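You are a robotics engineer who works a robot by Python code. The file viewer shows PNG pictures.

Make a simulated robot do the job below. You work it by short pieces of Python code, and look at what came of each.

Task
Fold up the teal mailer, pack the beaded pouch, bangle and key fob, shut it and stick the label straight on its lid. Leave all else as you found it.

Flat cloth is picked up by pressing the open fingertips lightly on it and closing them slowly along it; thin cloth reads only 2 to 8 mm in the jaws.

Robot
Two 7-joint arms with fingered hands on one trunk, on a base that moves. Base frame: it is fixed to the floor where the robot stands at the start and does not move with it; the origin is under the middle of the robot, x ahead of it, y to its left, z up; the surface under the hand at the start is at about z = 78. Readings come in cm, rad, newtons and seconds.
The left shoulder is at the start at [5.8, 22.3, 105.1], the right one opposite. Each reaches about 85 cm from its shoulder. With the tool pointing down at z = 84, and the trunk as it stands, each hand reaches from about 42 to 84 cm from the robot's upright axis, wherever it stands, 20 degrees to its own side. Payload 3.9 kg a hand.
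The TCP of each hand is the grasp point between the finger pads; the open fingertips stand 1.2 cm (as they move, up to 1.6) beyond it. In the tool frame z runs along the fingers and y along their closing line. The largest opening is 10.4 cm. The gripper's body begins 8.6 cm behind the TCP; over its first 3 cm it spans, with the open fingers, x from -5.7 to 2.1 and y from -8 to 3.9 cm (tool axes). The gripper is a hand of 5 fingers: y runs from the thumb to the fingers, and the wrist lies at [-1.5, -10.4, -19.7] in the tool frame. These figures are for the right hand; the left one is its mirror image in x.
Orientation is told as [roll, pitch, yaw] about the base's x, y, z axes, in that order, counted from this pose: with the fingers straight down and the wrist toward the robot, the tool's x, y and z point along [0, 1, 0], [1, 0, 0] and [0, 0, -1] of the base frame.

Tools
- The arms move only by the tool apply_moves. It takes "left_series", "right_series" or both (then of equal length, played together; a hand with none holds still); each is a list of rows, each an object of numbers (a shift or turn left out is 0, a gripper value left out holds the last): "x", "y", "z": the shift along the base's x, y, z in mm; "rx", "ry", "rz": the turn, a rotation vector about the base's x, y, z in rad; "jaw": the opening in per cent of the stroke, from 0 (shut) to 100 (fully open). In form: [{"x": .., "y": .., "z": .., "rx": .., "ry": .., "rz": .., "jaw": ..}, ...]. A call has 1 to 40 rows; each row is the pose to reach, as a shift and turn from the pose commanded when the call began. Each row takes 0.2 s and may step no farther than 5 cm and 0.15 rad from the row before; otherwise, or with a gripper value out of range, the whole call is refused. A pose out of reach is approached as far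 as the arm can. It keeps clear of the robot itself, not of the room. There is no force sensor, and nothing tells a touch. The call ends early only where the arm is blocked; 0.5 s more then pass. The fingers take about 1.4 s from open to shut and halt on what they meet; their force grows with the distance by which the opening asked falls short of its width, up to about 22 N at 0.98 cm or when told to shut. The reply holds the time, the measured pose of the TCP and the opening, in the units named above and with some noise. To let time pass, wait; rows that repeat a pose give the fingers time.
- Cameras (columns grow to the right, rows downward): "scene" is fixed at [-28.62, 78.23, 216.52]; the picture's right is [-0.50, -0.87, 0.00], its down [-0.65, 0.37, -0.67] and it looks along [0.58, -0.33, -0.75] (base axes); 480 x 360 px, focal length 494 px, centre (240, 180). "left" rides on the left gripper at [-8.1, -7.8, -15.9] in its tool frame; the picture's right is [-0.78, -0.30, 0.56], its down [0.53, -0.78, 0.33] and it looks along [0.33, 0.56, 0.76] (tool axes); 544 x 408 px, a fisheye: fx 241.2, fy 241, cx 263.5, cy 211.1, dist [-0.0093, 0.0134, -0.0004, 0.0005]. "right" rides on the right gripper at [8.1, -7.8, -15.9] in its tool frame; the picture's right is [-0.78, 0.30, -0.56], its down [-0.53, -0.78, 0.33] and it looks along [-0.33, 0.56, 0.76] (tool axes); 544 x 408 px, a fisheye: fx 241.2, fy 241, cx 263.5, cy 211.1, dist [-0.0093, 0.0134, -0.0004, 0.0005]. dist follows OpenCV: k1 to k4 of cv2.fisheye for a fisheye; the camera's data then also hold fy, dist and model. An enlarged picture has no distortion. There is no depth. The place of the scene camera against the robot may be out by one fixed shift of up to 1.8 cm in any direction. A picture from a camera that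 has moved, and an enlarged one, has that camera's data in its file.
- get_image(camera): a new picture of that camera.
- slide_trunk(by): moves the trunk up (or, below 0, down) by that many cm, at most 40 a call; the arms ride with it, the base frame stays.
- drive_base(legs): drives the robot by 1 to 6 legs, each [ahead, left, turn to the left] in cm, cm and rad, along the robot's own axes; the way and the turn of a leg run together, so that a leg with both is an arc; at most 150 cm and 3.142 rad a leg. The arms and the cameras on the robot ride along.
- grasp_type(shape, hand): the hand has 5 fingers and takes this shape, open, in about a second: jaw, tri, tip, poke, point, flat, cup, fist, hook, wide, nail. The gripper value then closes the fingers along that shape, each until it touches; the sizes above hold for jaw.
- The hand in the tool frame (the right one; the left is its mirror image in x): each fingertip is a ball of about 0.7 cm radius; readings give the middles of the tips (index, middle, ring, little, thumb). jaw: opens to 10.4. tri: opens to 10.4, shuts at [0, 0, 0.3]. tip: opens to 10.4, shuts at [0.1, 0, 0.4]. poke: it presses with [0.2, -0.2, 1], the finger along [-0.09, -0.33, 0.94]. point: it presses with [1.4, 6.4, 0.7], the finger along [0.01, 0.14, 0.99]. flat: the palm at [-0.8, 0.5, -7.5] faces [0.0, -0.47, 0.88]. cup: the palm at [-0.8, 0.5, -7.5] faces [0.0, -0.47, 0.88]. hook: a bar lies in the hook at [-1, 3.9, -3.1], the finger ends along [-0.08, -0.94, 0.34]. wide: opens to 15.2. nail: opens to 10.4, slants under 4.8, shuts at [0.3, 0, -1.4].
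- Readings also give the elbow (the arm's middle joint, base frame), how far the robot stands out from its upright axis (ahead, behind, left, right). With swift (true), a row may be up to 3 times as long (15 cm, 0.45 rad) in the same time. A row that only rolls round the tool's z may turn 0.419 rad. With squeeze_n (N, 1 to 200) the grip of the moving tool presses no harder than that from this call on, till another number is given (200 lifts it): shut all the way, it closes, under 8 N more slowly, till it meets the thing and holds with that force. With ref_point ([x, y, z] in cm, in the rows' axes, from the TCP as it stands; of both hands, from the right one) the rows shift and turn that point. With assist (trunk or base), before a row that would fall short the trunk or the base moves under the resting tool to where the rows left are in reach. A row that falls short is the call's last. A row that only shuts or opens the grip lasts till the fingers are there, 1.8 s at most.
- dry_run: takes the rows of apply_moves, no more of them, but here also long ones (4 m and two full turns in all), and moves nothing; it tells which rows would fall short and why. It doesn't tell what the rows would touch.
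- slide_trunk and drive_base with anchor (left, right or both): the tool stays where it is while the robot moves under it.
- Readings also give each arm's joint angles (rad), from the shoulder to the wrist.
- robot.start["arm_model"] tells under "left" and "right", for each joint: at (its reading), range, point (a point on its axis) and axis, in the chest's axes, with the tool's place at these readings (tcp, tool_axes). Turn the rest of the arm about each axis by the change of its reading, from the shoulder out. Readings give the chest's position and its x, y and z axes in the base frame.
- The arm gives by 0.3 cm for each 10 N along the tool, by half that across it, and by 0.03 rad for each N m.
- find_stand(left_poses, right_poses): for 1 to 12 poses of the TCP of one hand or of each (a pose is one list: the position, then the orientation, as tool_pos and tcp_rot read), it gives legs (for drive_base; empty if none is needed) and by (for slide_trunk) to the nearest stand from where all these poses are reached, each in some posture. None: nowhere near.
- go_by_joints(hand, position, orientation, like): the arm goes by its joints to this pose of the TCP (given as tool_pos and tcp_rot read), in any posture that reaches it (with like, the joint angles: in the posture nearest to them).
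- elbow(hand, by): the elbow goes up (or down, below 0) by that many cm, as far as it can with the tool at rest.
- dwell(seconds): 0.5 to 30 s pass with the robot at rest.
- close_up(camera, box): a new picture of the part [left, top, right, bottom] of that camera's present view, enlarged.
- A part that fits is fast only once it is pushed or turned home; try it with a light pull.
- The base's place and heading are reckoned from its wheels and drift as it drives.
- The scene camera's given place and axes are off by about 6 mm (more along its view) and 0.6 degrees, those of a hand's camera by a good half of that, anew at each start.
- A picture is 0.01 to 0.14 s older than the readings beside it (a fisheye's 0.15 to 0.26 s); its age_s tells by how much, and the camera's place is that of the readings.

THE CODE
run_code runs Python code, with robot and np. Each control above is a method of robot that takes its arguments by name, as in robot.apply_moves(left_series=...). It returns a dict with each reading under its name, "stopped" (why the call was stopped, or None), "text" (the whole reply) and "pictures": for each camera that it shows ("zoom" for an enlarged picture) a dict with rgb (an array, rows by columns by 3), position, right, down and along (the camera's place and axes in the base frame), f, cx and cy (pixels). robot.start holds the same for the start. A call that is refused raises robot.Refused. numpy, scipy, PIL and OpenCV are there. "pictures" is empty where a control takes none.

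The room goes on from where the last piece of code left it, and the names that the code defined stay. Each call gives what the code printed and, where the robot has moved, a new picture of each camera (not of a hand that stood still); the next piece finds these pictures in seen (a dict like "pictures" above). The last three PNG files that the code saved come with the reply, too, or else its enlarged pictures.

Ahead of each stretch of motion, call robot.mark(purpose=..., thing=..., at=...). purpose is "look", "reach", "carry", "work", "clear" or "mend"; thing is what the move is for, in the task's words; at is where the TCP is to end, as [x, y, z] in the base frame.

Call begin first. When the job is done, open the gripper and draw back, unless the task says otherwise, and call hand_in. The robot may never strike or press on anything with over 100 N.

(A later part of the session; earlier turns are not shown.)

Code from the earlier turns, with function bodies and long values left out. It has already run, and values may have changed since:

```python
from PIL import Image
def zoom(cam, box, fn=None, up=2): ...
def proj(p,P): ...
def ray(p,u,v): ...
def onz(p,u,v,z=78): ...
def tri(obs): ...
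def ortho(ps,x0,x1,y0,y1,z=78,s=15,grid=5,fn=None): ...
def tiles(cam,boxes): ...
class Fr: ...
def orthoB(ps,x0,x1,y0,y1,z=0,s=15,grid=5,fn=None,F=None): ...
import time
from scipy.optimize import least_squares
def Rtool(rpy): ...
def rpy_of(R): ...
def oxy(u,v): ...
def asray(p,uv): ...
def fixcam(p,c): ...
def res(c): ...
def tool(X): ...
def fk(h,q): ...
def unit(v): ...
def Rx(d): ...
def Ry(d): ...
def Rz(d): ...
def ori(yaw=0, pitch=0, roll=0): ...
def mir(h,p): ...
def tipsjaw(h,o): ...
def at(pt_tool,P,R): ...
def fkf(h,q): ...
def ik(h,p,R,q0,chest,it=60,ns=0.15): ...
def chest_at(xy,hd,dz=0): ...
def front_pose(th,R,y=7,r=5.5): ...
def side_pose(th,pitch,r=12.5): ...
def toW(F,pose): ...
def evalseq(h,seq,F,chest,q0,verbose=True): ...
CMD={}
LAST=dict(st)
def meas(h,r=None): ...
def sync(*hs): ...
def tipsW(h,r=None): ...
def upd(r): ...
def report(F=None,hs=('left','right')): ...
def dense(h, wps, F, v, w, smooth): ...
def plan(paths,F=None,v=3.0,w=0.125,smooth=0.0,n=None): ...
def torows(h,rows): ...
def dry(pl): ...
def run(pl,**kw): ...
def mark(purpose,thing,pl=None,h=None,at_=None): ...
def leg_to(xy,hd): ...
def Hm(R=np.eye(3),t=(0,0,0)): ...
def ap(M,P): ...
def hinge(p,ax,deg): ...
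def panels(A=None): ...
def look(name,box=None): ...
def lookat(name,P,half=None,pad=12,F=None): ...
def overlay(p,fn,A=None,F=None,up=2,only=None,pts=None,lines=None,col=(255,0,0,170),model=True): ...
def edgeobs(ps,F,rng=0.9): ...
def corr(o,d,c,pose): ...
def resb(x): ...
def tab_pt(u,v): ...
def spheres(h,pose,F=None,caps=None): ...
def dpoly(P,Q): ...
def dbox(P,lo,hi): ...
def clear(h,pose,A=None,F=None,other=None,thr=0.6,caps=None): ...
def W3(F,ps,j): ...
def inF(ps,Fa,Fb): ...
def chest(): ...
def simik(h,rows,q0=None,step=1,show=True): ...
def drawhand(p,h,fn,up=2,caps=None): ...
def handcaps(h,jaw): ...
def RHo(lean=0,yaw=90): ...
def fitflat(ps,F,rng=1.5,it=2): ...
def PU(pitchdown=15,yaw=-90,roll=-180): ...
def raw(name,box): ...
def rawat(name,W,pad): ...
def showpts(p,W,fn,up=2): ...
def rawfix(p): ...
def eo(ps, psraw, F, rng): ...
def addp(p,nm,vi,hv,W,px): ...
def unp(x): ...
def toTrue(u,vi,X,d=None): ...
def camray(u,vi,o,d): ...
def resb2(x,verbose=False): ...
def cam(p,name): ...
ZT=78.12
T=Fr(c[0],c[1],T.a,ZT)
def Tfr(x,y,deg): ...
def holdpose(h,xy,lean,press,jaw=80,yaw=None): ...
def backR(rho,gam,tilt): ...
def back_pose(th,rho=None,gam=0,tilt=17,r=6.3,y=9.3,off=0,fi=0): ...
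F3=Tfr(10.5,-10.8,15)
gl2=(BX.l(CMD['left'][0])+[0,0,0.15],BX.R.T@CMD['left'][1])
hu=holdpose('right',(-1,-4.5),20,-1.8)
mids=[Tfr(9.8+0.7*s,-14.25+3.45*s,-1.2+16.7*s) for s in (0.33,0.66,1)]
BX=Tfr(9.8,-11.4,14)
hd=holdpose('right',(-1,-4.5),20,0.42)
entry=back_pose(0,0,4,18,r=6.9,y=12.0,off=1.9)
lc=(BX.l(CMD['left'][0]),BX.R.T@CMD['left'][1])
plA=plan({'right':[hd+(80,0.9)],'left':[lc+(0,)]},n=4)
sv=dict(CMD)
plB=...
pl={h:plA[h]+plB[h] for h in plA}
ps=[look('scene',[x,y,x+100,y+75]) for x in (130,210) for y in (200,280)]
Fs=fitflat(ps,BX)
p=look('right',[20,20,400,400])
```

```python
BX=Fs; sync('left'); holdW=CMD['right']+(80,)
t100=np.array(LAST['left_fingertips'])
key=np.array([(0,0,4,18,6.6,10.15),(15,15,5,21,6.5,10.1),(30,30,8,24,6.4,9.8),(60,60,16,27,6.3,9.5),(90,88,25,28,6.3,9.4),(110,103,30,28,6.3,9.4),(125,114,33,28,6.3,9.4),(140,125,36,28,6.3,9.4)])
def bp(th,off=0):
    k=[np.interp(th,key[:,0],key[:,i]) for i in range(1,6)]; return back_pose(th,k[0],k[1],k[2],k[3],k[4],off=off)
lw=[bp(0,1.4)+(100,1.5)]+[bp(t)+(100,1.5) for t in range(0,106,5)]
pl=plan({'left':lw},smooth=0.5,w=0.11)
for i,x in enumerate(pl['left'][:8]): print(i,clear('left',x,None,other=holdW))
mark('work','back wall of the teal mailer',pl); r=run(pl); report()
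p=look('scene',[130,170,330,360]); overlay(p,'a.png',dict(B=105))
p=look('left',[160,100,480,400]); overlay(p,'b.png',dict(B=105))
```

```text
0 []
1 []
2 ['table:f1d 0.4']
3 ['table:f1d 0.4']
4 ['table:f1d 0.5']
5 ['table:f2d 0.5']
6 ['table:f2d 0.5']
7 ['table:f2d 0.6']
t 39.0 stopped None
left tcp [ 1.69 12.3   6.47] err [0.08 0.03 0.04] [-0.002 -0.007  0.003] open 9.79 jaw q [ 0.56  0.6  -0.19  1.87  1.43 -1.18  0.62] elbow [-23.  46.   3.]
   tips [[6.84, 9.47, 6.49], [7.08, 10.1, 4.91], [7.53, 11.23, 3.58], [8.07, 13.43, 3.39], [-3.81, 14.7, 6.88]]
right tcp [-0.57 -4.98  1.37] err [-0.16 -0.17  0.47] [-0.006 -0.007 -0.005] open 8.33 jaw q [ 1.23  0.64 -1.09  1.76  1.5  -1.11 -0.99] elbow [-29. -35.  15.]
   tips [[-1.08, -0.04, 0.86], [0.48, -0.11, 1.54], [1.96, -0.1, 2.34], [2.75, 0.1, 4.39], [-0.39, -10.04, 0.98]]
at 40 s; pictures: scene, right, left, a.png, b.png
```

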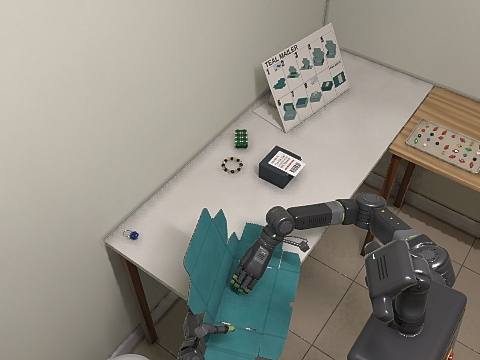

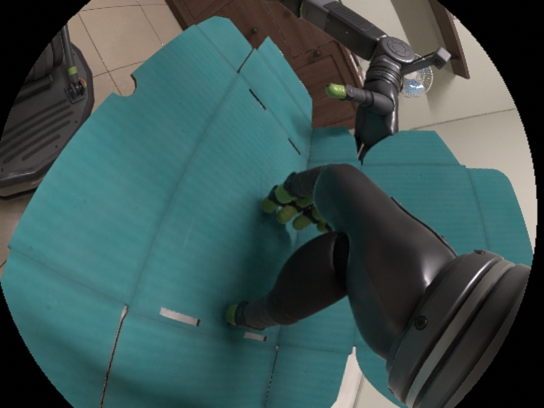

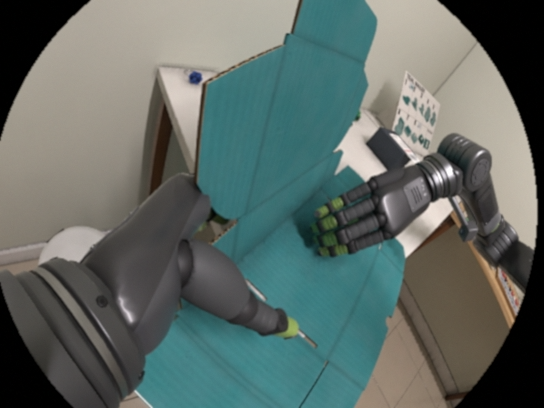

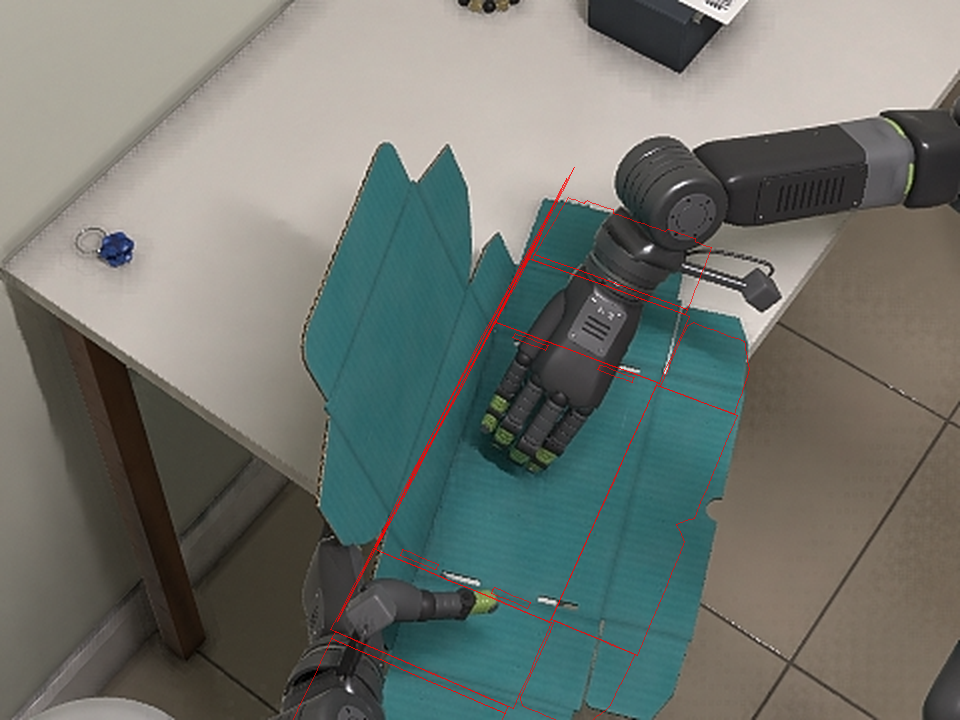

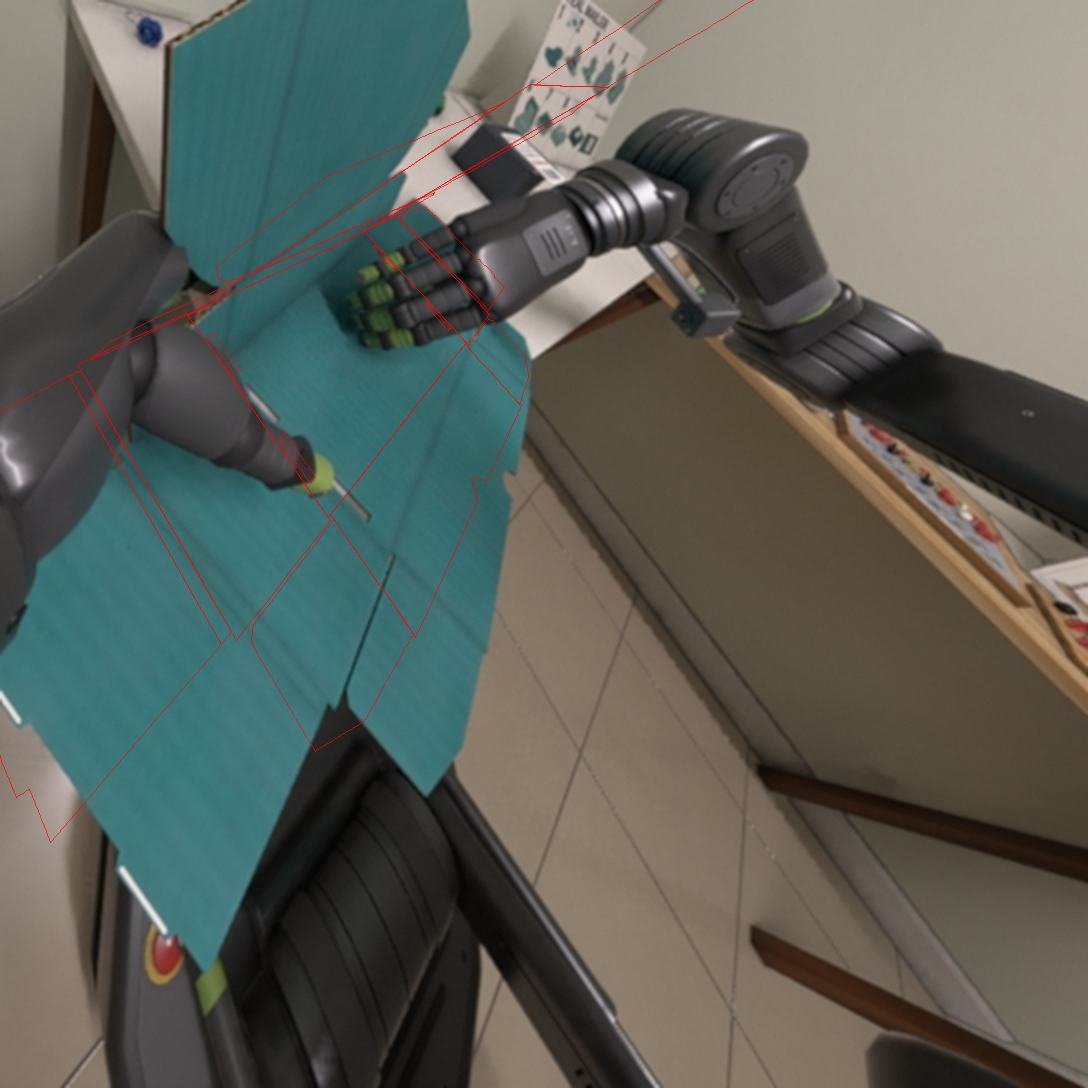

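```python
PIC={}
def snap(tag,name,box=None,P=None,pad=12,up=2):
    p=look(name,box) if P is None else lookat(name,P,pad=pad); PIC[tag]=p
    im=Image.fromarray(p['rgb']); im.resize((im.width*up,im.height*up),Image.LANCZOS).save(tag+'.png'); return p
def fitbox(obs,free,A0,F0,pose=True,tilt=False,verbose=True):
    # obs: (tag,panel,vertex index or (i,j) for an edge,u,v) in the 2x picture
    def mk(x):
        A=dict(A0); A.update({k:A0.get(k,0)+x[6+i] for i,k in enumerate(free)})
        F=Fr(F0.o[0]+x[0],F0.o[1]+x[1],F0.a+np.radians(x[2]),F0.o[2]+x[3]); F.R=F.R@Rx(x[4])@Ry(x[5]); return A,F
    def rs(x,show=False):
        A,F=mk(x); Q=panels(A); r=[]
        for tag,n,i,u,v in obs:
            p=PIC[tag]; d=ray(p,u/2,v/2); o=p['position']
            if isinstance(i,tuple):
                a,b=F.w(Q[n][i[0]]),F.w(Q[n][i[1]]); e=np.array([unit(np.cross(b-a,d))@(a-o)])
            else: e=np.cross(F.w(Q[n][i])-o,d)
            r+=list(e/0.12)
            if show: print(' ',tag,n,i,np.linalg.norm(e).round(2),end=';')
        w=[1/30,1/30,1/60] if pose else [50,50,50]
        return np.r_[r,x[:3]*w,x[3:6]*([1/2,1/10,1/10] if tilt else [100,100,100]),x[6:]/90]
    s=least_squares(rs,np.zeros(6+len(free)),loss='soft_l1',f_scale=2); A,F=mk(s.x); rs(s.x,verbose)
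    print('\npose in T',T.l(F.o).round(2),round(np.degrees(F.a-T.a),1),'tilt',s.x[4:6].round(1),{k:round(A[k],1) for k in free}); return A,F
snap('a','scene',[165,195,325,360]); snap('b','left',[170,0,420,400]); 
for n,Q in panels().items(): print(n,[tuple(q[:2].round(1).tolist()) for q in Q])
```

```text
base [(-7.5, -11.6), (7.5, -11.6), (7.5, 11.6), (-7.5, 11.6)]
F [(-7.5, -11.3), (-7.5, 11.3), (-14.6, 11.3), (-14.6, 1.1), (-13.6, 0.0), (-14.6, -1.1), (-14.6, -11.3)]
B [(7.5, -11.3), (7.5, 11.3), (14.6, 11.3), (14.6, -11.3)]
lid [(14.6, -10.6), (14.6, 10.6), (29.2, 10.6), (29.2, -10.6)]
tuck [(29.2, -10.0), (29.2, 10.0), (33.6, 10.0), (35.1, 9.5), (35.7, 8.1), (35.7, -8.1), (35.1, -9.5), (33.6, -10.0)]
eFL [(-7.8, 11.3), (-7.8, 17.9), (-8.2, 18.4), (-12.8, 18.4), (-14.2, 15.8), (-14.4, 11.3)]
eBL [(7.8, 11.3), (7.8, 17.9), (8.2, 18.4), (12.8, 18.4), (14.2, 15.8), (14.4, 11.3)]
dL [(14.8, 10.6), (15.0, 11.7), (15.9, 13.2), (18.0, 15.0), (20.9, 16.8), (26.3, 16.8), (28.4, 10.6)]
oL [(-7.6, 11.6), (7.6, 11.6), (7.6, 18.8), (-7.6, 18.8)]
sL [(-7.2, 18.8), (7.2, 18.8), (7.2, 19.4), (-7.2, 19.4)]
iL [(-7.2, 19.4), (7.2, 19.4), (7.0, 26.4), (5.4, 26.4), (5.2, 26.8), (2.6, 26.8), (2.5, 26.4), (-2.5, 26.4), (-2.6, 26.8), (-5.2, 26.8), (-5.4, 26.4), (-7.0, 26.4)]
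slotL-1 [(-2.4, 10.7), (-5.5, 10.7), (-5.5, 11.2), (-2.4, 11.2)]
slotL1 [(2.4, 10.7), (5.5, 10.7), (5.5, 11.2), (2.4, 11.2)]
eFR [(-7.8, -11.3), (-7.8, -17.9), (-8.2, -18.4), (-12.8, -18.4), (-14.2, -15.8), (-14.4, -11.3)]
eBR [(7.8, -11.3), (7.8, -17.9), (8.2, -18.4), (12.8, -18.4), (14.2, -15.8), (14.4, -11.3)]
dR [(14.8, -10.6), (15.0, -11.7), (15.9, -13.2), (18.0, -15.0), (20.9, -16.8), (26.3, -16.8), (28.4, -10.6)]
oR [(-7.6, -11.6), (7.6, -11.6), (7.6, -18.8), (-7.6, -18.8)]
sR [(-7.2, -18.8), (7.2, -18.8), (7.2, -19.4), (-7.2, -19.4)]
iR [(-7.2, -19.4), (7.2, -19.4), (7.0, -26.4), (5.4, -26.4), (5.2, -26.8), (2.6, -26.8), (2.5, -26.4), (-2.5, -26.4), (-2.6, -26.8), (-5.2, -26.8), (-5.4, -26.4), (-7.0, -26.4)]
slotR-1 [(-2.4, -10.7), (-5.5, -10.7), (-5.5, -11.2), (-2.4, -11.2)]
slotR1 [(2.4, -10.7), (5.5, -10.7), (5.5, -11.2), (2.4, -11.2)]
at 43 s; pictures: a.png, b.png
```

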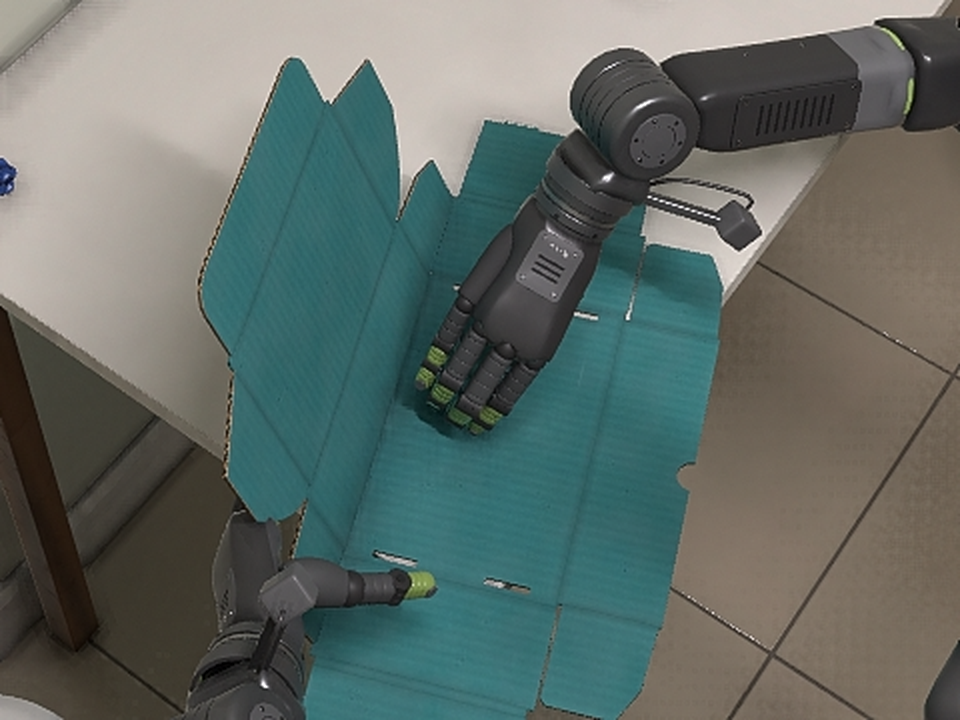

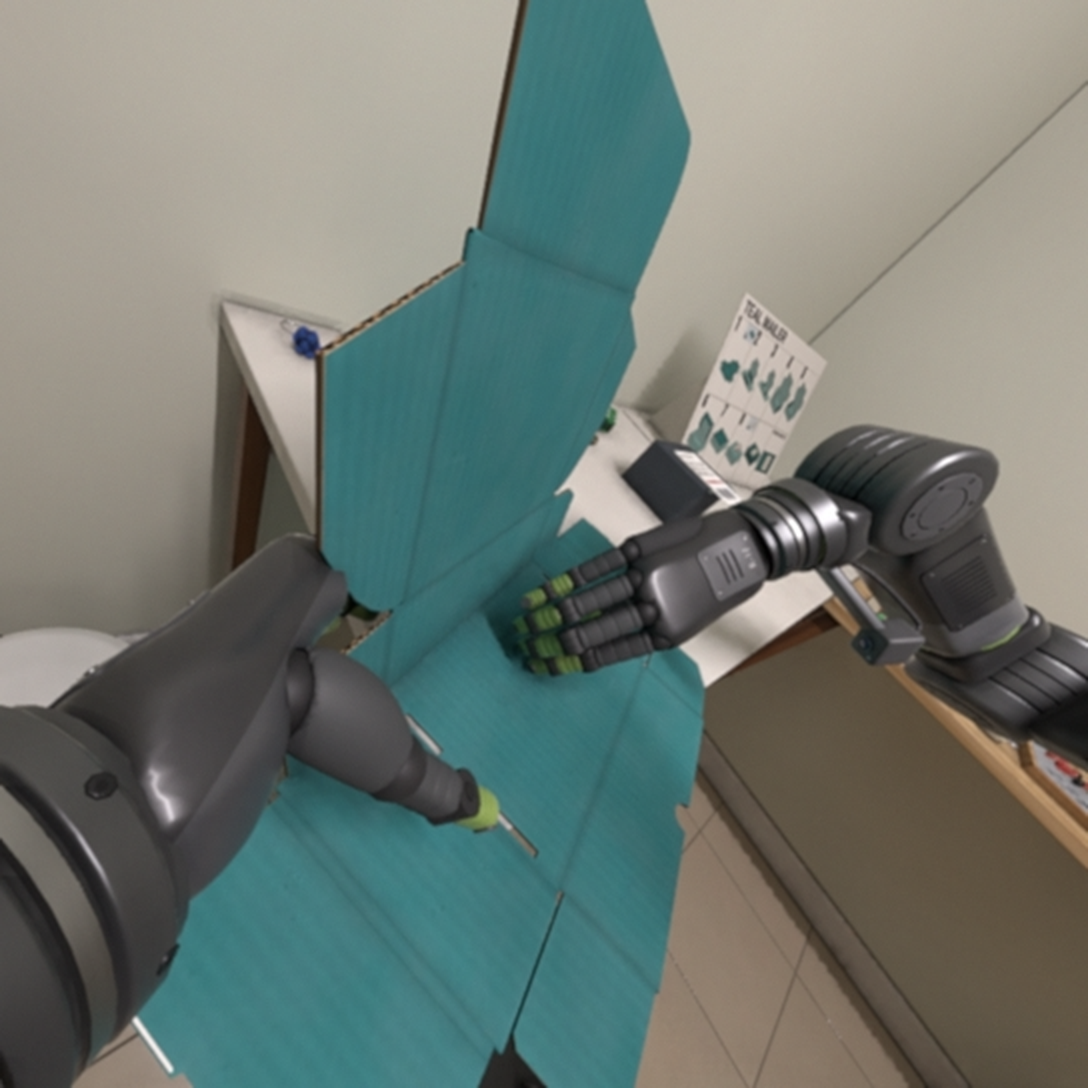

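```python
obs=[('a','oR',0,628,319),('a','oL',0,560,605),('a','F',2,660,631),('a','F',6,719,340),('a','iR',2,486,121),('a','dR',5,367,59),('a','lid',3,329,103),('a','lid',2,229,362),('a','B',3,398,221),('a','eBR',3,431,160),('a','B',2,306,501),
('b','lid',2,472,230),('b','dL',5,324,354),('b','oL',0,561,893),('b','F',2,657,993),('b','B',2,391,610)]
A,Fn=fitbox(obs,['B','lid','dL'],dict(B=80),BX,tilt=True)
print(Fn.l(tipsW('left')).round(2)); print(Fn.l(tipsW('right')).round(2))
```

```text
a oR 0 0.1;  a oL 0 0.15;  a F 2 0.29;  a F 6 0.16;  a iR 2 0.2;  a dR 5 0.05;  a lid 3 0.16;  a lid 2 0.17;  a B 3 0.05;  a eBR 3 0.02;  a B 2 0.21;  b lid 2 0.16;  b dL 5 0.05;  b oL 0 0.22;  b F 2 0.05;  b B 2 0.11;
pose in T [  7.45 -11.89  -0.01] 21.5 tilt [0.3 0.7] {'B': np.float64(73.6), 'lid': np.float64(-0.3), 'dL': np.float64(8.7)}
[[10.2   8.21  6.57]
 [10.56  8.78  5.  ]
 [11.2   9.81  3.67]
 [12.1  11.9   3.48]
 [ 0.55 15.11  6.81]]
[[ 0.9   0.09  0.87]
 [ 2.42 -0.23  1.57]
 [ 3.87 -0.46  2.39]
 [ 4.67 -0.38  4.45]
 [-0.06 -9.89  1.04]]
at 43 s; pictures: none, as the robot has not moved
```

```python
BX=Fr(Fn.o[0],Fn.o[1],Fn.a,ZT); sync('left')
lc=(BX.l(CMD['left'][0]),BX.R.T@CMD['left'][1])
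def rotpose(ps,M): return (ap(M,ps[0]),M[:3,:3]@ps[1])
lw=[rotpose(lc,hinge((7.5,0,0.1),(0,1,0),a))+(100,1.5) for a in (10,20,30,38)]
pl=plan({'left':lw},smooth=0.3,w=0.11)
print(clear('left',pl['left'][-1],dict(B=45),other=holdW))
mark('mend','back wall of the teal mailer',pl); r=run(pl); report()
snap('a','scene',[150,195,310,360]); snap('b','left',[170,0,420,400]); 
```

```text
['dL:palm0 0.3']
t 45.6 stopped None
left tcp [ 9.97 11.74  6.16] err [-0.   -0.07 -0.09] [-0.002 -0.001 -0.004] open 9.54 jaw q [ 0.77  0.52 -0.25  1.4   1.69 -1.45  0.88] elbow [-9. 45.  4.]
   tips [[13.61, 8.09, 3.34], [12.91, 8.67, 1.88], [12.59, 9.7, 0.46], [13.19, 11.78, -0.25], [6.27, 15.02, 9.58]]
right tcp [ 0.73 -4.8   1.38] err [-0.06 -0.06  0.48] [-0.008 -0.008 -0.002] open 8.09 jaw q [ 1.23  0.64 -1.09  1.76  1.5  -1.1  -0.99] elbow [-32. -30.  15.]
   tips [[1.02, 0.16, 0.86], [2.54, -0.15, 1.54], [4.01, -0.39, 2.35], [4.82, -0.31, 4.4], [0.2, -9.7, 1.04]]
at 47 s; pictures: scene, left, a.png, b.png
```

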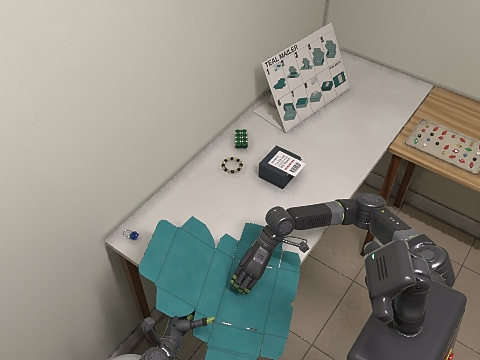

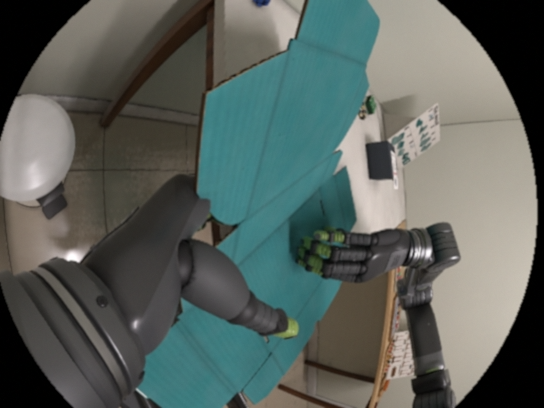

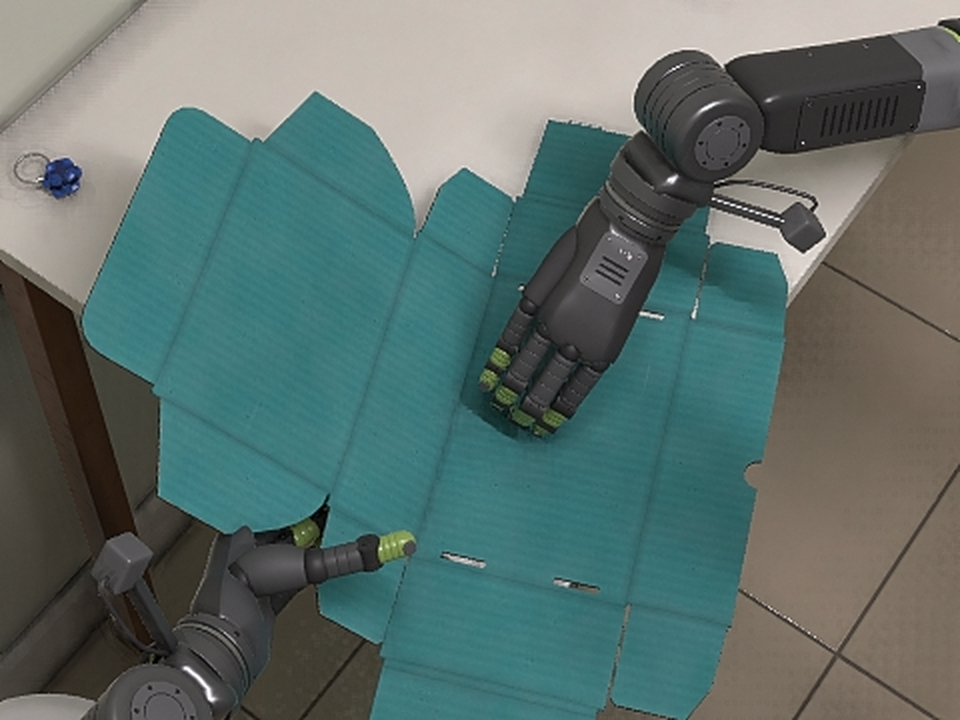

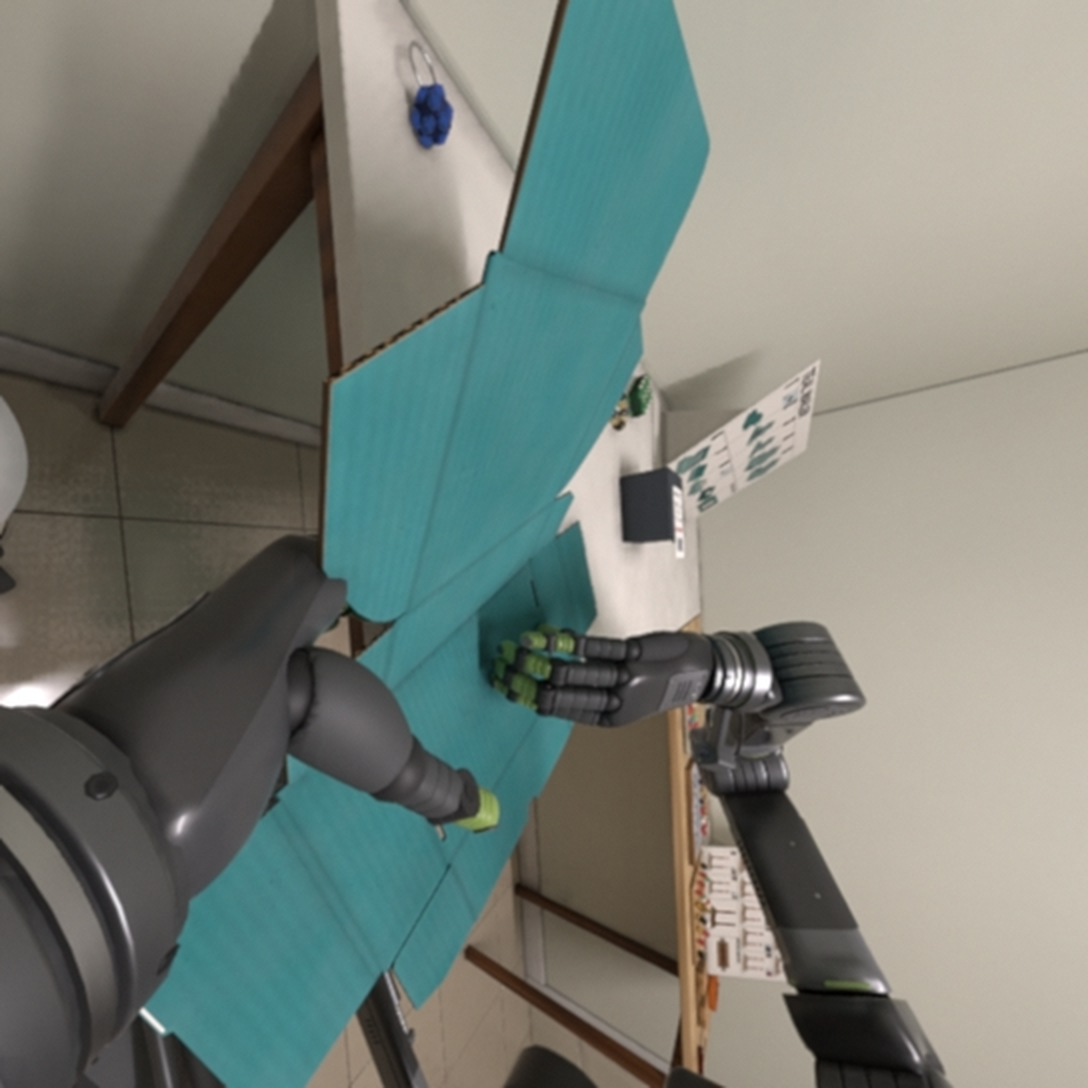

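```python
obs=[('a','oR',0,694,319),('a','oL',0,627,605),('a','F',2,725,631),('a','F',6,785,340),('a','iR',2,551,121),('a','dR',5,315,92),('a','lid',3,255,139),('a','lid',2,154,387),('a','B',3,415,237),('a','eBR',3,464,168),('a','dL',5,159,495),
('b','lid',2,492,254),('b','dL',5,333,381),('b','lid',3,644,301)]
A,Fn=fitbox(obs,['B','lid','dL'],dict(B=40),BX,tilt=True)
Q=panels(A); tp=Fn.l(tipsW('left')); print(dpoly(tp,Q['B']).round(2))
for k in range(3):
    snap('c','scene',[150,195,310,360]); print(robot.get_image(camera='scene')['time_s']); time.sleep(1)
overlay(PIC['c'],'c.png',A,Fn)
```

```text
a oR 0 0.08;  a oL 0 0.21;  a F 2 0.34;  a F 6 0.15;  a iR 2 0.15;  a dR 5 0.07;  a lid 3 0.25;  a lid 2 0.28;  a B 3 0.29;  a eBR 3 0.28;  a dL 5 0.09;  b lid 2 0.09;  b dL 5 0.06;  b lid 3 0.18;
pose in T [  7.46 -12.03  -0.32] 21.6 tilt [0.  0.3] {'B': np.float64(33.7), 'lid': np.float64(6.8), 'dL': np.float64(5.6)}
[0.4  1.23 2.25 3.23 9.64]
Traceback (most recent call last):
  File "code44", line 7, in <module>
    snap('c','scene',[150,195,310,360]); print(robot.get_image(camera='scene')['time_s']); time.sleep(1)
                                               ~~~~~~~~~~~~~~~~~~~~~~~~~~~~~~~^^^^^^^^^^
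KeyError: 'time_s'
at 50 s; pictures: c.png
```

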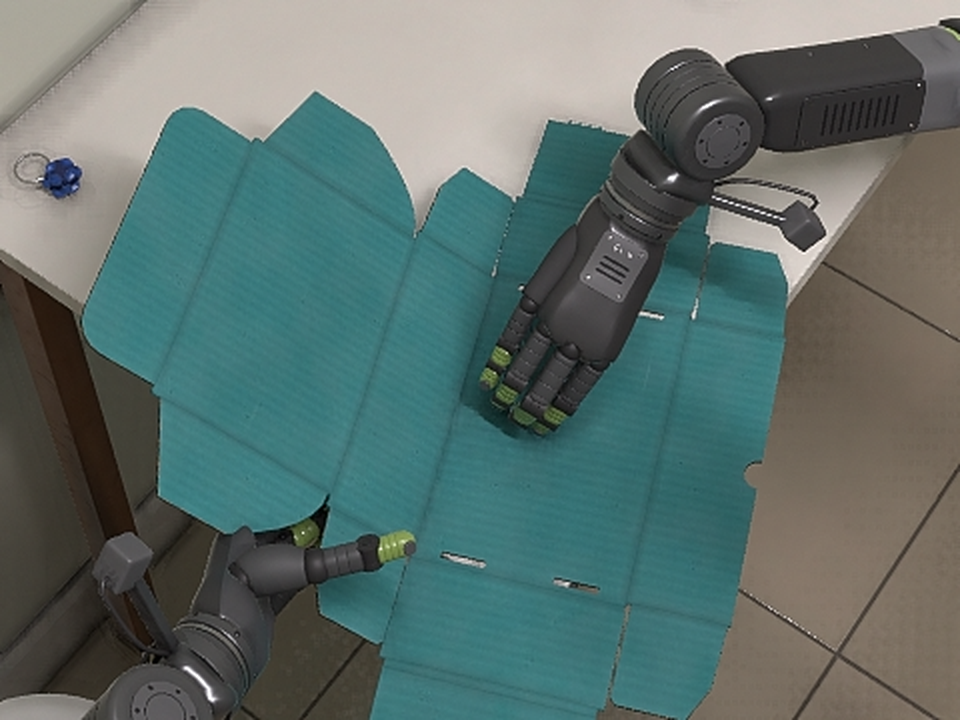

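```python
th_t=np.array(LAST['left_fingertips'][4])
def thumbback(th,rho,gam,tilt,r=6.0,y=9.3,off=0):
    P=np.array([7.5,0,0.1])+Ry(-th)@np.array([r,y,-0.9-off]); return at(th_t,P,backR(rho,gam,tilt))
hold2=holdpose('right',(-2.5,3.0),28,0.9,jaw=65); hold2W=W3(BX,(hold2[0]+[0,0,0.9],hold2[1]),65)
print(hold2[0],T.l(BX.w(tipsjaw('right',6.76)@hold2[1].T+hold2[0])).round(1))
keyT=np.array([(10,20,10,22),(30,35,10,22),(60,60,12,22),(90,85,16,22),(120,105,18,25),(150,125,18,30),(170,135,18,32)])
def tb(th,off=0,y=9.3):
    k=[np.interp(th,keyT[:,0],keyT[:,i]) for i in range(1,4)]; return thumbback(th,*k,off=off,y=y)
rows=[]
for th in (15,30,60,90,110,125,140,150):
    lid=-max(0,th-113)*1.25
    x=W3(BX,tb(th),100); rows.append(x); print(th,clear('left',x,dict(B=th,lid=lid),other=hold2W,thr=0.5),clear('right',hold2W,dict(B=th,lid=lid),thr=0.5)[2:])
evalseq('left',[(str(i),x[:2]) for i,x in enumerate(rows)],Fr(0,0,0,0),chest(),LAST['left_joint angles'])
evalseq('right',[('h',hold2W[:2])],Fr(0,0,0,0),chest(),LAST['right_joint angles'])
```

```text
[-2.5    3.     0.413] [[  2.2  -6.3   0. ]
 [  3.6  -5.8   0.8]
 [  4.8  -5.3   1.9]
 [  5.4  -5.3   4. ]
 [  5.6 -13.8   0. ]]
15 ['apron:f1d 0.2', 'B:td 0.0'] []
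30 ['B:td 0.0'] []
60 ['table:f0d -0.9', 'B:td 0.0'] []
90 ['B:td 0.0'] []
110 ['B:td 0.0'] []
125 ['B:td -0.0'] []
140 ['B:td -0.0', 'HANDS td-f3d 2.2'] []
150 ['B:td -0.0', 'HANDS td-f3d 1.8'] ['lid:f3d -0.4']
0      e=0.00 m=0.75(j2) [ 0.7   0.35 -0.25  1.06  1.68 -1.22  1.22] elbow [-18.  22.   1.] wr [12. 21. -1.]
1      e=0.00 m=0.76(j2) [ 0.7   0.36 -0.24  1.13  1.64 -1.17  1.11] elbow [-18.  22.   1.] wr [12. 21.  1.]
2      e=0.00 m=0.80(j2) [ 0.68  0.4  -0.23  1.32  1.56 -1.07  0.89] elbow [-19.  23.   2.] wr [11. 21.  6.]
3      e=0.00 m=0.86(j2) [ 0.63  0.46 -0.25  1.57  1.44 -0.94  0.71] elbow [-21.  25.   1.] wr [ 8. 19. 10.]
4      e=0.00 m=0.82(j4) [ 0.58  0.49 -0.26  1.69  1.4  -0.88  0.59] elbow [-22.  26.   1.] wr [ 6. 18. 11.]
5      e=0.00 m=0.74(j4) [ 0.55  0.51 -0.27  1.77  1.38 -0.82  0.49] elbow [-23.  27.   1.] wr [ 4. 18. 11.]
6      e=0.00 m=0.68(j4) [ 0.52  0.52 -0.29  1.83  1.37 -0.78  0.35] elbow [-24.  27.   1.] wr [ 3. 17. 11.]
7      e=0.00 m=0.65(j4) [ 0.49  0.53 -0.3   1.86  1.37 -0.75  0.25] elbow [-24.  27.   1.] wr [ 2. 16. 11.]
h      e=0.00 m=0.55(j4) [ 1.17  0.59 -1.14  1.96  1.33 -1.   -0.92] elbow [-11. -50.  13.] wr [  1. -23.  19.]
at 50 s; pictures: none, as the robot has not moved
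```

```python
keyT=np.array([(-15,62,-3,12),(10,68,-2,14),(30,74,2,16),(60,84,10,20),(90,94,16,22),(120,108,18,25),(150,125,18,30),(170,135,18,32)])
for th in (-10,15,30,45,60,90):
    x=W3(BX,tb(th,y=9.6),100); print(th,clear('left',x,dict(B=max(th,0)),other=hold2W,thr=0.8))
lc=(BX.l(CMD['left'][0]),BX.R.T@CMD['left'][1]); e2=tb(-3,y=10.0)
lw=[(lc[0]+[2.5,5.5,-2],lc[1],100),at(th_t,[10.5,21.5,2.5],backR(58,5,16))+(100,),at(th_t,[13.3,19,-1.2],e2[1])+(100,),e2+(100,)]
plL=plan({'left':lw},smooth=0.8,v=2.6)['left']
rc=(BX.l(CMD['right'][0]),BX.R.T@CMD['right'][1])
hop=[(rc[0]+[0,0,1.1],rc[1],78,0.8),(hold2[0]+[0,0,1.7],hold2[1],65,2.5),hold2+(65,0.7)]
plR=plan({'right':hop},smooth=0.3)['right']
n0=5; N=max(len(plL),n0+len(plR))
pl={'left':plL+[plL[-1]]*(N-len(plL)),'right':[CMD['right']+(80,)]*n0+plR+[plR[-1]]*(N-n0-len(plR))}
for i,x in enumerate(pl['left']): print(i,BX.l(x[0]).round(1),clear('left',x,dict(B=37 if i<1 else 25),other=pl['right'][i]),BX.l(pl['right'][i][0]).round(1))
dry(pl)
```

```text
-10 []
15 ['B:td 0.0', 'lid:td 0.5', 'eBL:t1 0.0', 'dL:t1 0.4']
30 ['B:td 0.0', 'lid:td 0.5', 'eBL:t1 0.1', 'dL:t1 0.4']
45 ['B:td 0.0', 'lid:td 0.5', 'eBL:t1 0.2', 'dL:t1 0.4']
60 ['B:td 0.0', 'lid:td 0.5', 'eBL:t1 0.3', 'dL:t1 0.5']
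90 ['B:td 0.0', 'lid:td 0.6', 'eBL:t1 0.6', 'dL:t1 0.7']
0 [10.5 12.9  5.8] ['dL:palm0 -0.1'] [ 0.8 -4.7  0.9]
1 [11.4 15.   5.1] ['B:f0d 0.5', 'lid:f0d 0.6', 'dL:f0p -0.2'] [ 0.8 -4.7  0.9]
2 [12.3 16.8  4.3] [] [ 0.8 -4.7  0.9]
3 [13.  17.8  3.3] [] [ 0.8 -4.7  0.9]
4 [13.7 18.4  2.2] [] [ 0.8 -4.7  0.9]
5 [14.3 19.   1.1] [] [ 0.8 -4.7  1.3]
6 [14.9 19.5  0. ] [] [ 0.7 -4.5  1.9]
7 [15.9 19.4 -1.2] [] [-0.1 -2.7  2. ]
8 [17.4 18.5 -2.6] [] [-1.  -0.6  2.1]
9 [18.4 17.  -3.5] [] [-1.8  1.4  2.1]
10 [18.7 14.7 -3.6] [] [-2.5  3.   2. ]
11 [18.7 12.3 -3.6] [] [-2.5  3.   1.3]
12 [18.8  9.9 -3.6] [] [-2.5  3.   0.7]
13 [18.8  8.7 -3.6] [] [-2.5  3.   0.4]
dry 14 every row is in reach
left fingertips at the last pose, as now bent (base frame): [[48.4, 62.2, 72.6], [48.1, 61.5, 71.1], [47.5, 61.3, 69.4], [45.8, 62.1, 68.1], [39.0, 56.4, 76.9]]
right fingertips at the last pose, as now bent (base frame): [[29.2, 43.0, 78.1], [30.4, 44.0, 78.9], [31.3, 45.0, 80.0], [31.7, 45.4, 82.1], [36.7, 36.5, 78.0]]
at 52 s; pictures: scene
```

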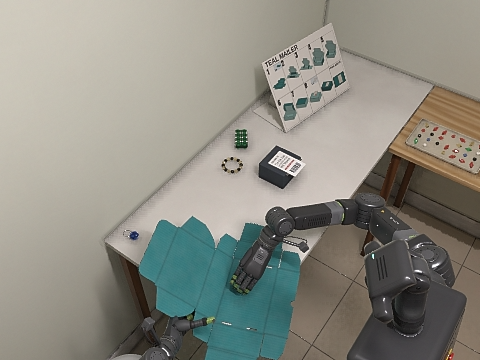

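```python
mark('mend','back wall of the teal mailer',pl,'left'); r=run(pl); report()
snap('a','scene',[140,195,300,360]); snap('b','left',[170,60,480,400]); snap('c','right',[20,20,400,400])
```

```text
t 56.9 stopped None
left tcp [18.72  8.59 -3.72] err [-0.06 -0.14 -0.15] [-0.001 -0.    -0.004] open 9.51 jaw q [ 0.53  0.26 -0.07  1.22  1.64 -0.84  0.56] elbow [-16.  40.  -2.]
   tips [[24.11, 7.1, -5.47], [23.44, 6.82, -7.04], [22.81, 7.12, -8.69], [22.26, 8.93, -9.96], [13.39, 9.89, -1.27]]
right tcp [-2.97  3.08  1.49] err [-0.47  0.08  1.08] [ 0.    -0.018 -0.002] open 6.8 jaw q [ 1.15  0.61 -1.13  1.99  1.31 -1.   -0.91] elbow [-32. -29.  12.]
   tips [[-3.08, 7.27, 1.09], [-1.77, 7.05, 1.85], [-0.53, 7.27, 2.87], [0.19, 7.08, 4.77], [-2.51, -1.06, 1.24]]
at 59 s; pictures: scene, right, left, a.png, b.png, c.png
```

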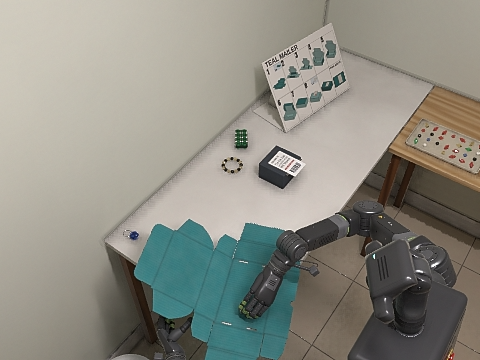

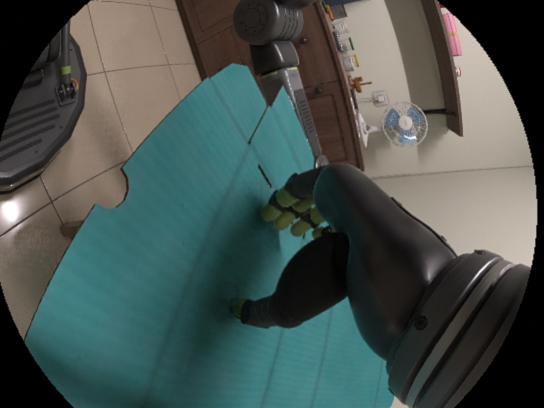

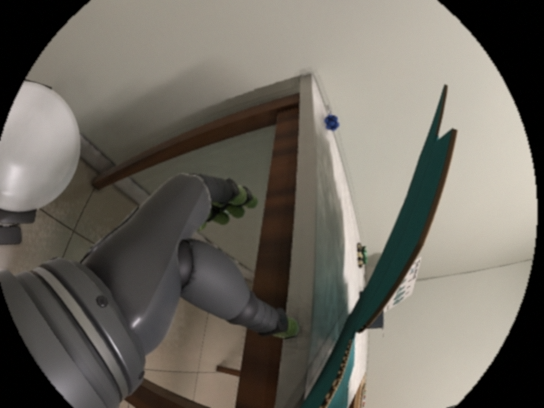

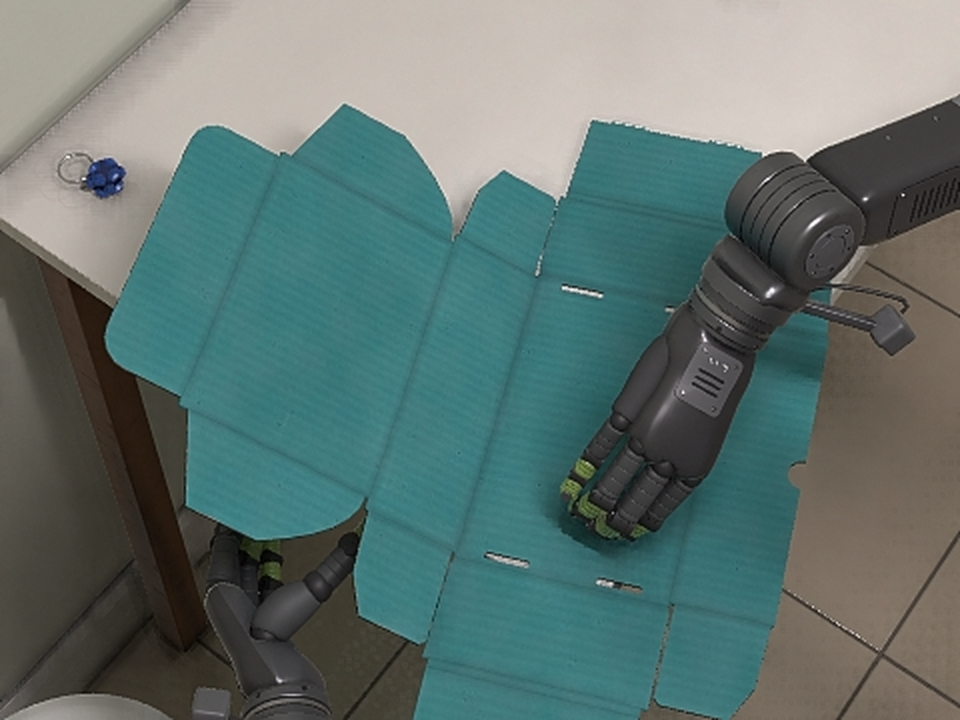

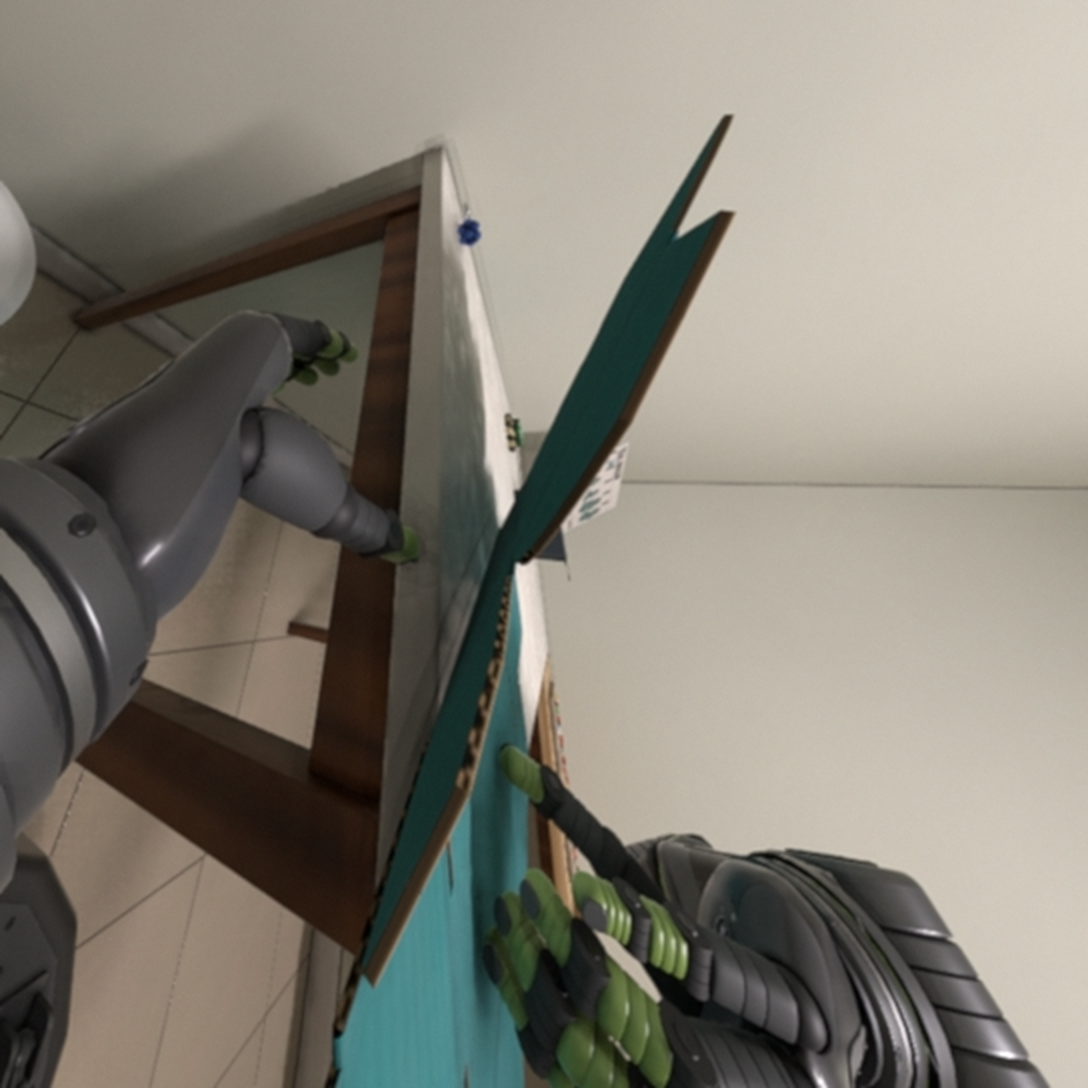

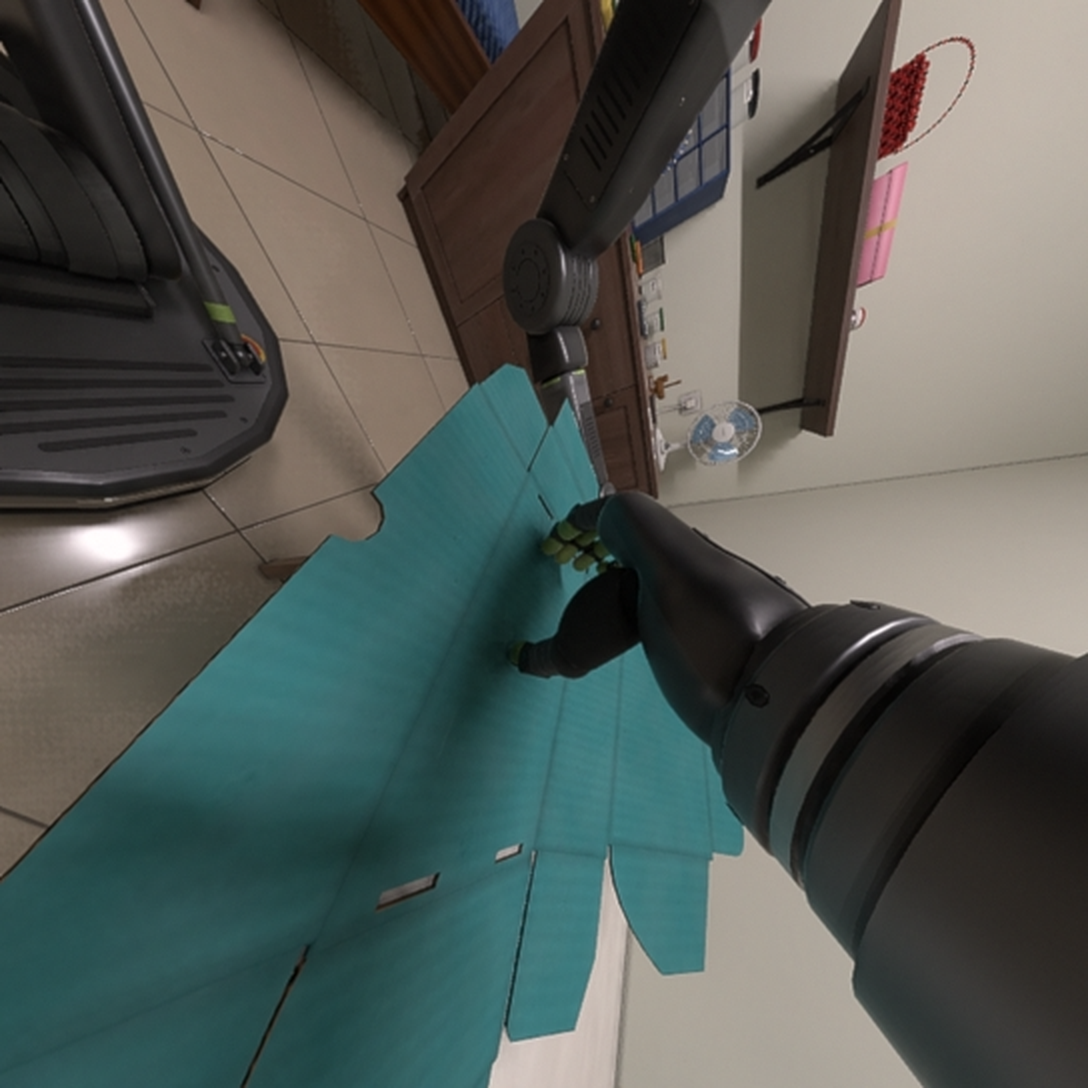

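```python
obs=[('a','oL',0,671,605),('a','F',2,770,631),('a','iR',2,594,121),('a','dR',5,345,104),('a','lid',3,283,153),('a','lid',2,181,403),('a','B',3,455,239),('a','eBR',3,504,171),('a','dL',5,186,508),('a','oR',1,538,277),('a','eBL',3,358,612),
('b','dL',5,727,211),('b','eBL',2,374,985),('c','oR',0,307,945),('c','oR',1,533,852),('c','dR',5,704,971),('c','eBR',3,575,1029),('c','B',3,609,848)]
A,Fn=fitbox(obs,['B','lid','dL','eBL'],dict(B=25),BX,tilt=False)
```

```text
a oL 0 0.19;  a F 2 0.46;  a iR 2 0.02;  a dR 5 0.16;  a lid 3 0.25;  a lid 2 0.13;  a B 3 0.44;  a eBR 3 0.14;  a dL 5 0.21;  a oR 1 0.18;  a eBL 3 0.15;  b dL 5 0.11;  b eBL 2 0.18;  c oR 0 0.21;  c oR 1 0.25;  c dR 5 0.3;  c eBR 3 0.33;  c B 3 0.3;
pose in T [  7.28 -12.02  -0.  ] 21.8 tilt [-0.  0.] {'B': np.float64(30.8), 'lid': np.float64(-0.0), 'dL': np.float64(1.4), 'eBL': np.float64(4.1)}
at 59 s; pictures: none, as the robot has not moved
```

```python
BX=Fr(Fn.o[0],Fn.o[1],Fn.a,ZT); sync('left')
lw=[tb(t,y=np.interp(t,[0,40],[9.9,9.2]))+(100,1.6) for t in range(5,141,5)]
pl=plan({'left':lw},smooth=0.5,w=0.11)
mark('work','back wall of the teal mailer',pl); r=run(pl); report()
snap('a','scene',[165,195,325,360]); snap('b','left',[170,60,480,400]); snap('c','right',[20,20,400,400])
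```

```text
t 63.0 stopped None
left tcp [8.83 6.8  7.01] err [0.28 0.25 0.51] [-0.001  0.001 -0.001] open 9.7 jaw q [ 0.51  0.48 -0.23  1.85  1.32 -0.83  0.35] elbow [-15.  46.   0.]
   tips [[13.36, 3.81, 9.21], [14.19, 4.14, 7.73], [15.15, 4.99, 6.47], [15.95, 7.1, 6.13], [3.87, 9.16, 5.37]]
right tcp [-2.74  3.22  1.44] err [-0.47  0.14  1.03] [ 0.    -0.019 -0.003] open 6.72 jaw q [ 1.15  0.61 -1.13  1.99  1.31 -1.   -0.91] elbow [-32. -29.  12.]
   tips [[-2.91, 7.12, 1.15], [-1.51, 7.18, 1.8], [-0.27, 7.39, 2.83], [0.45, 7.19, 4.73], [-2.29, -1.15, 1.19]]
at 64 s; pictures: scene, left, a.png, b.png, c.png
```

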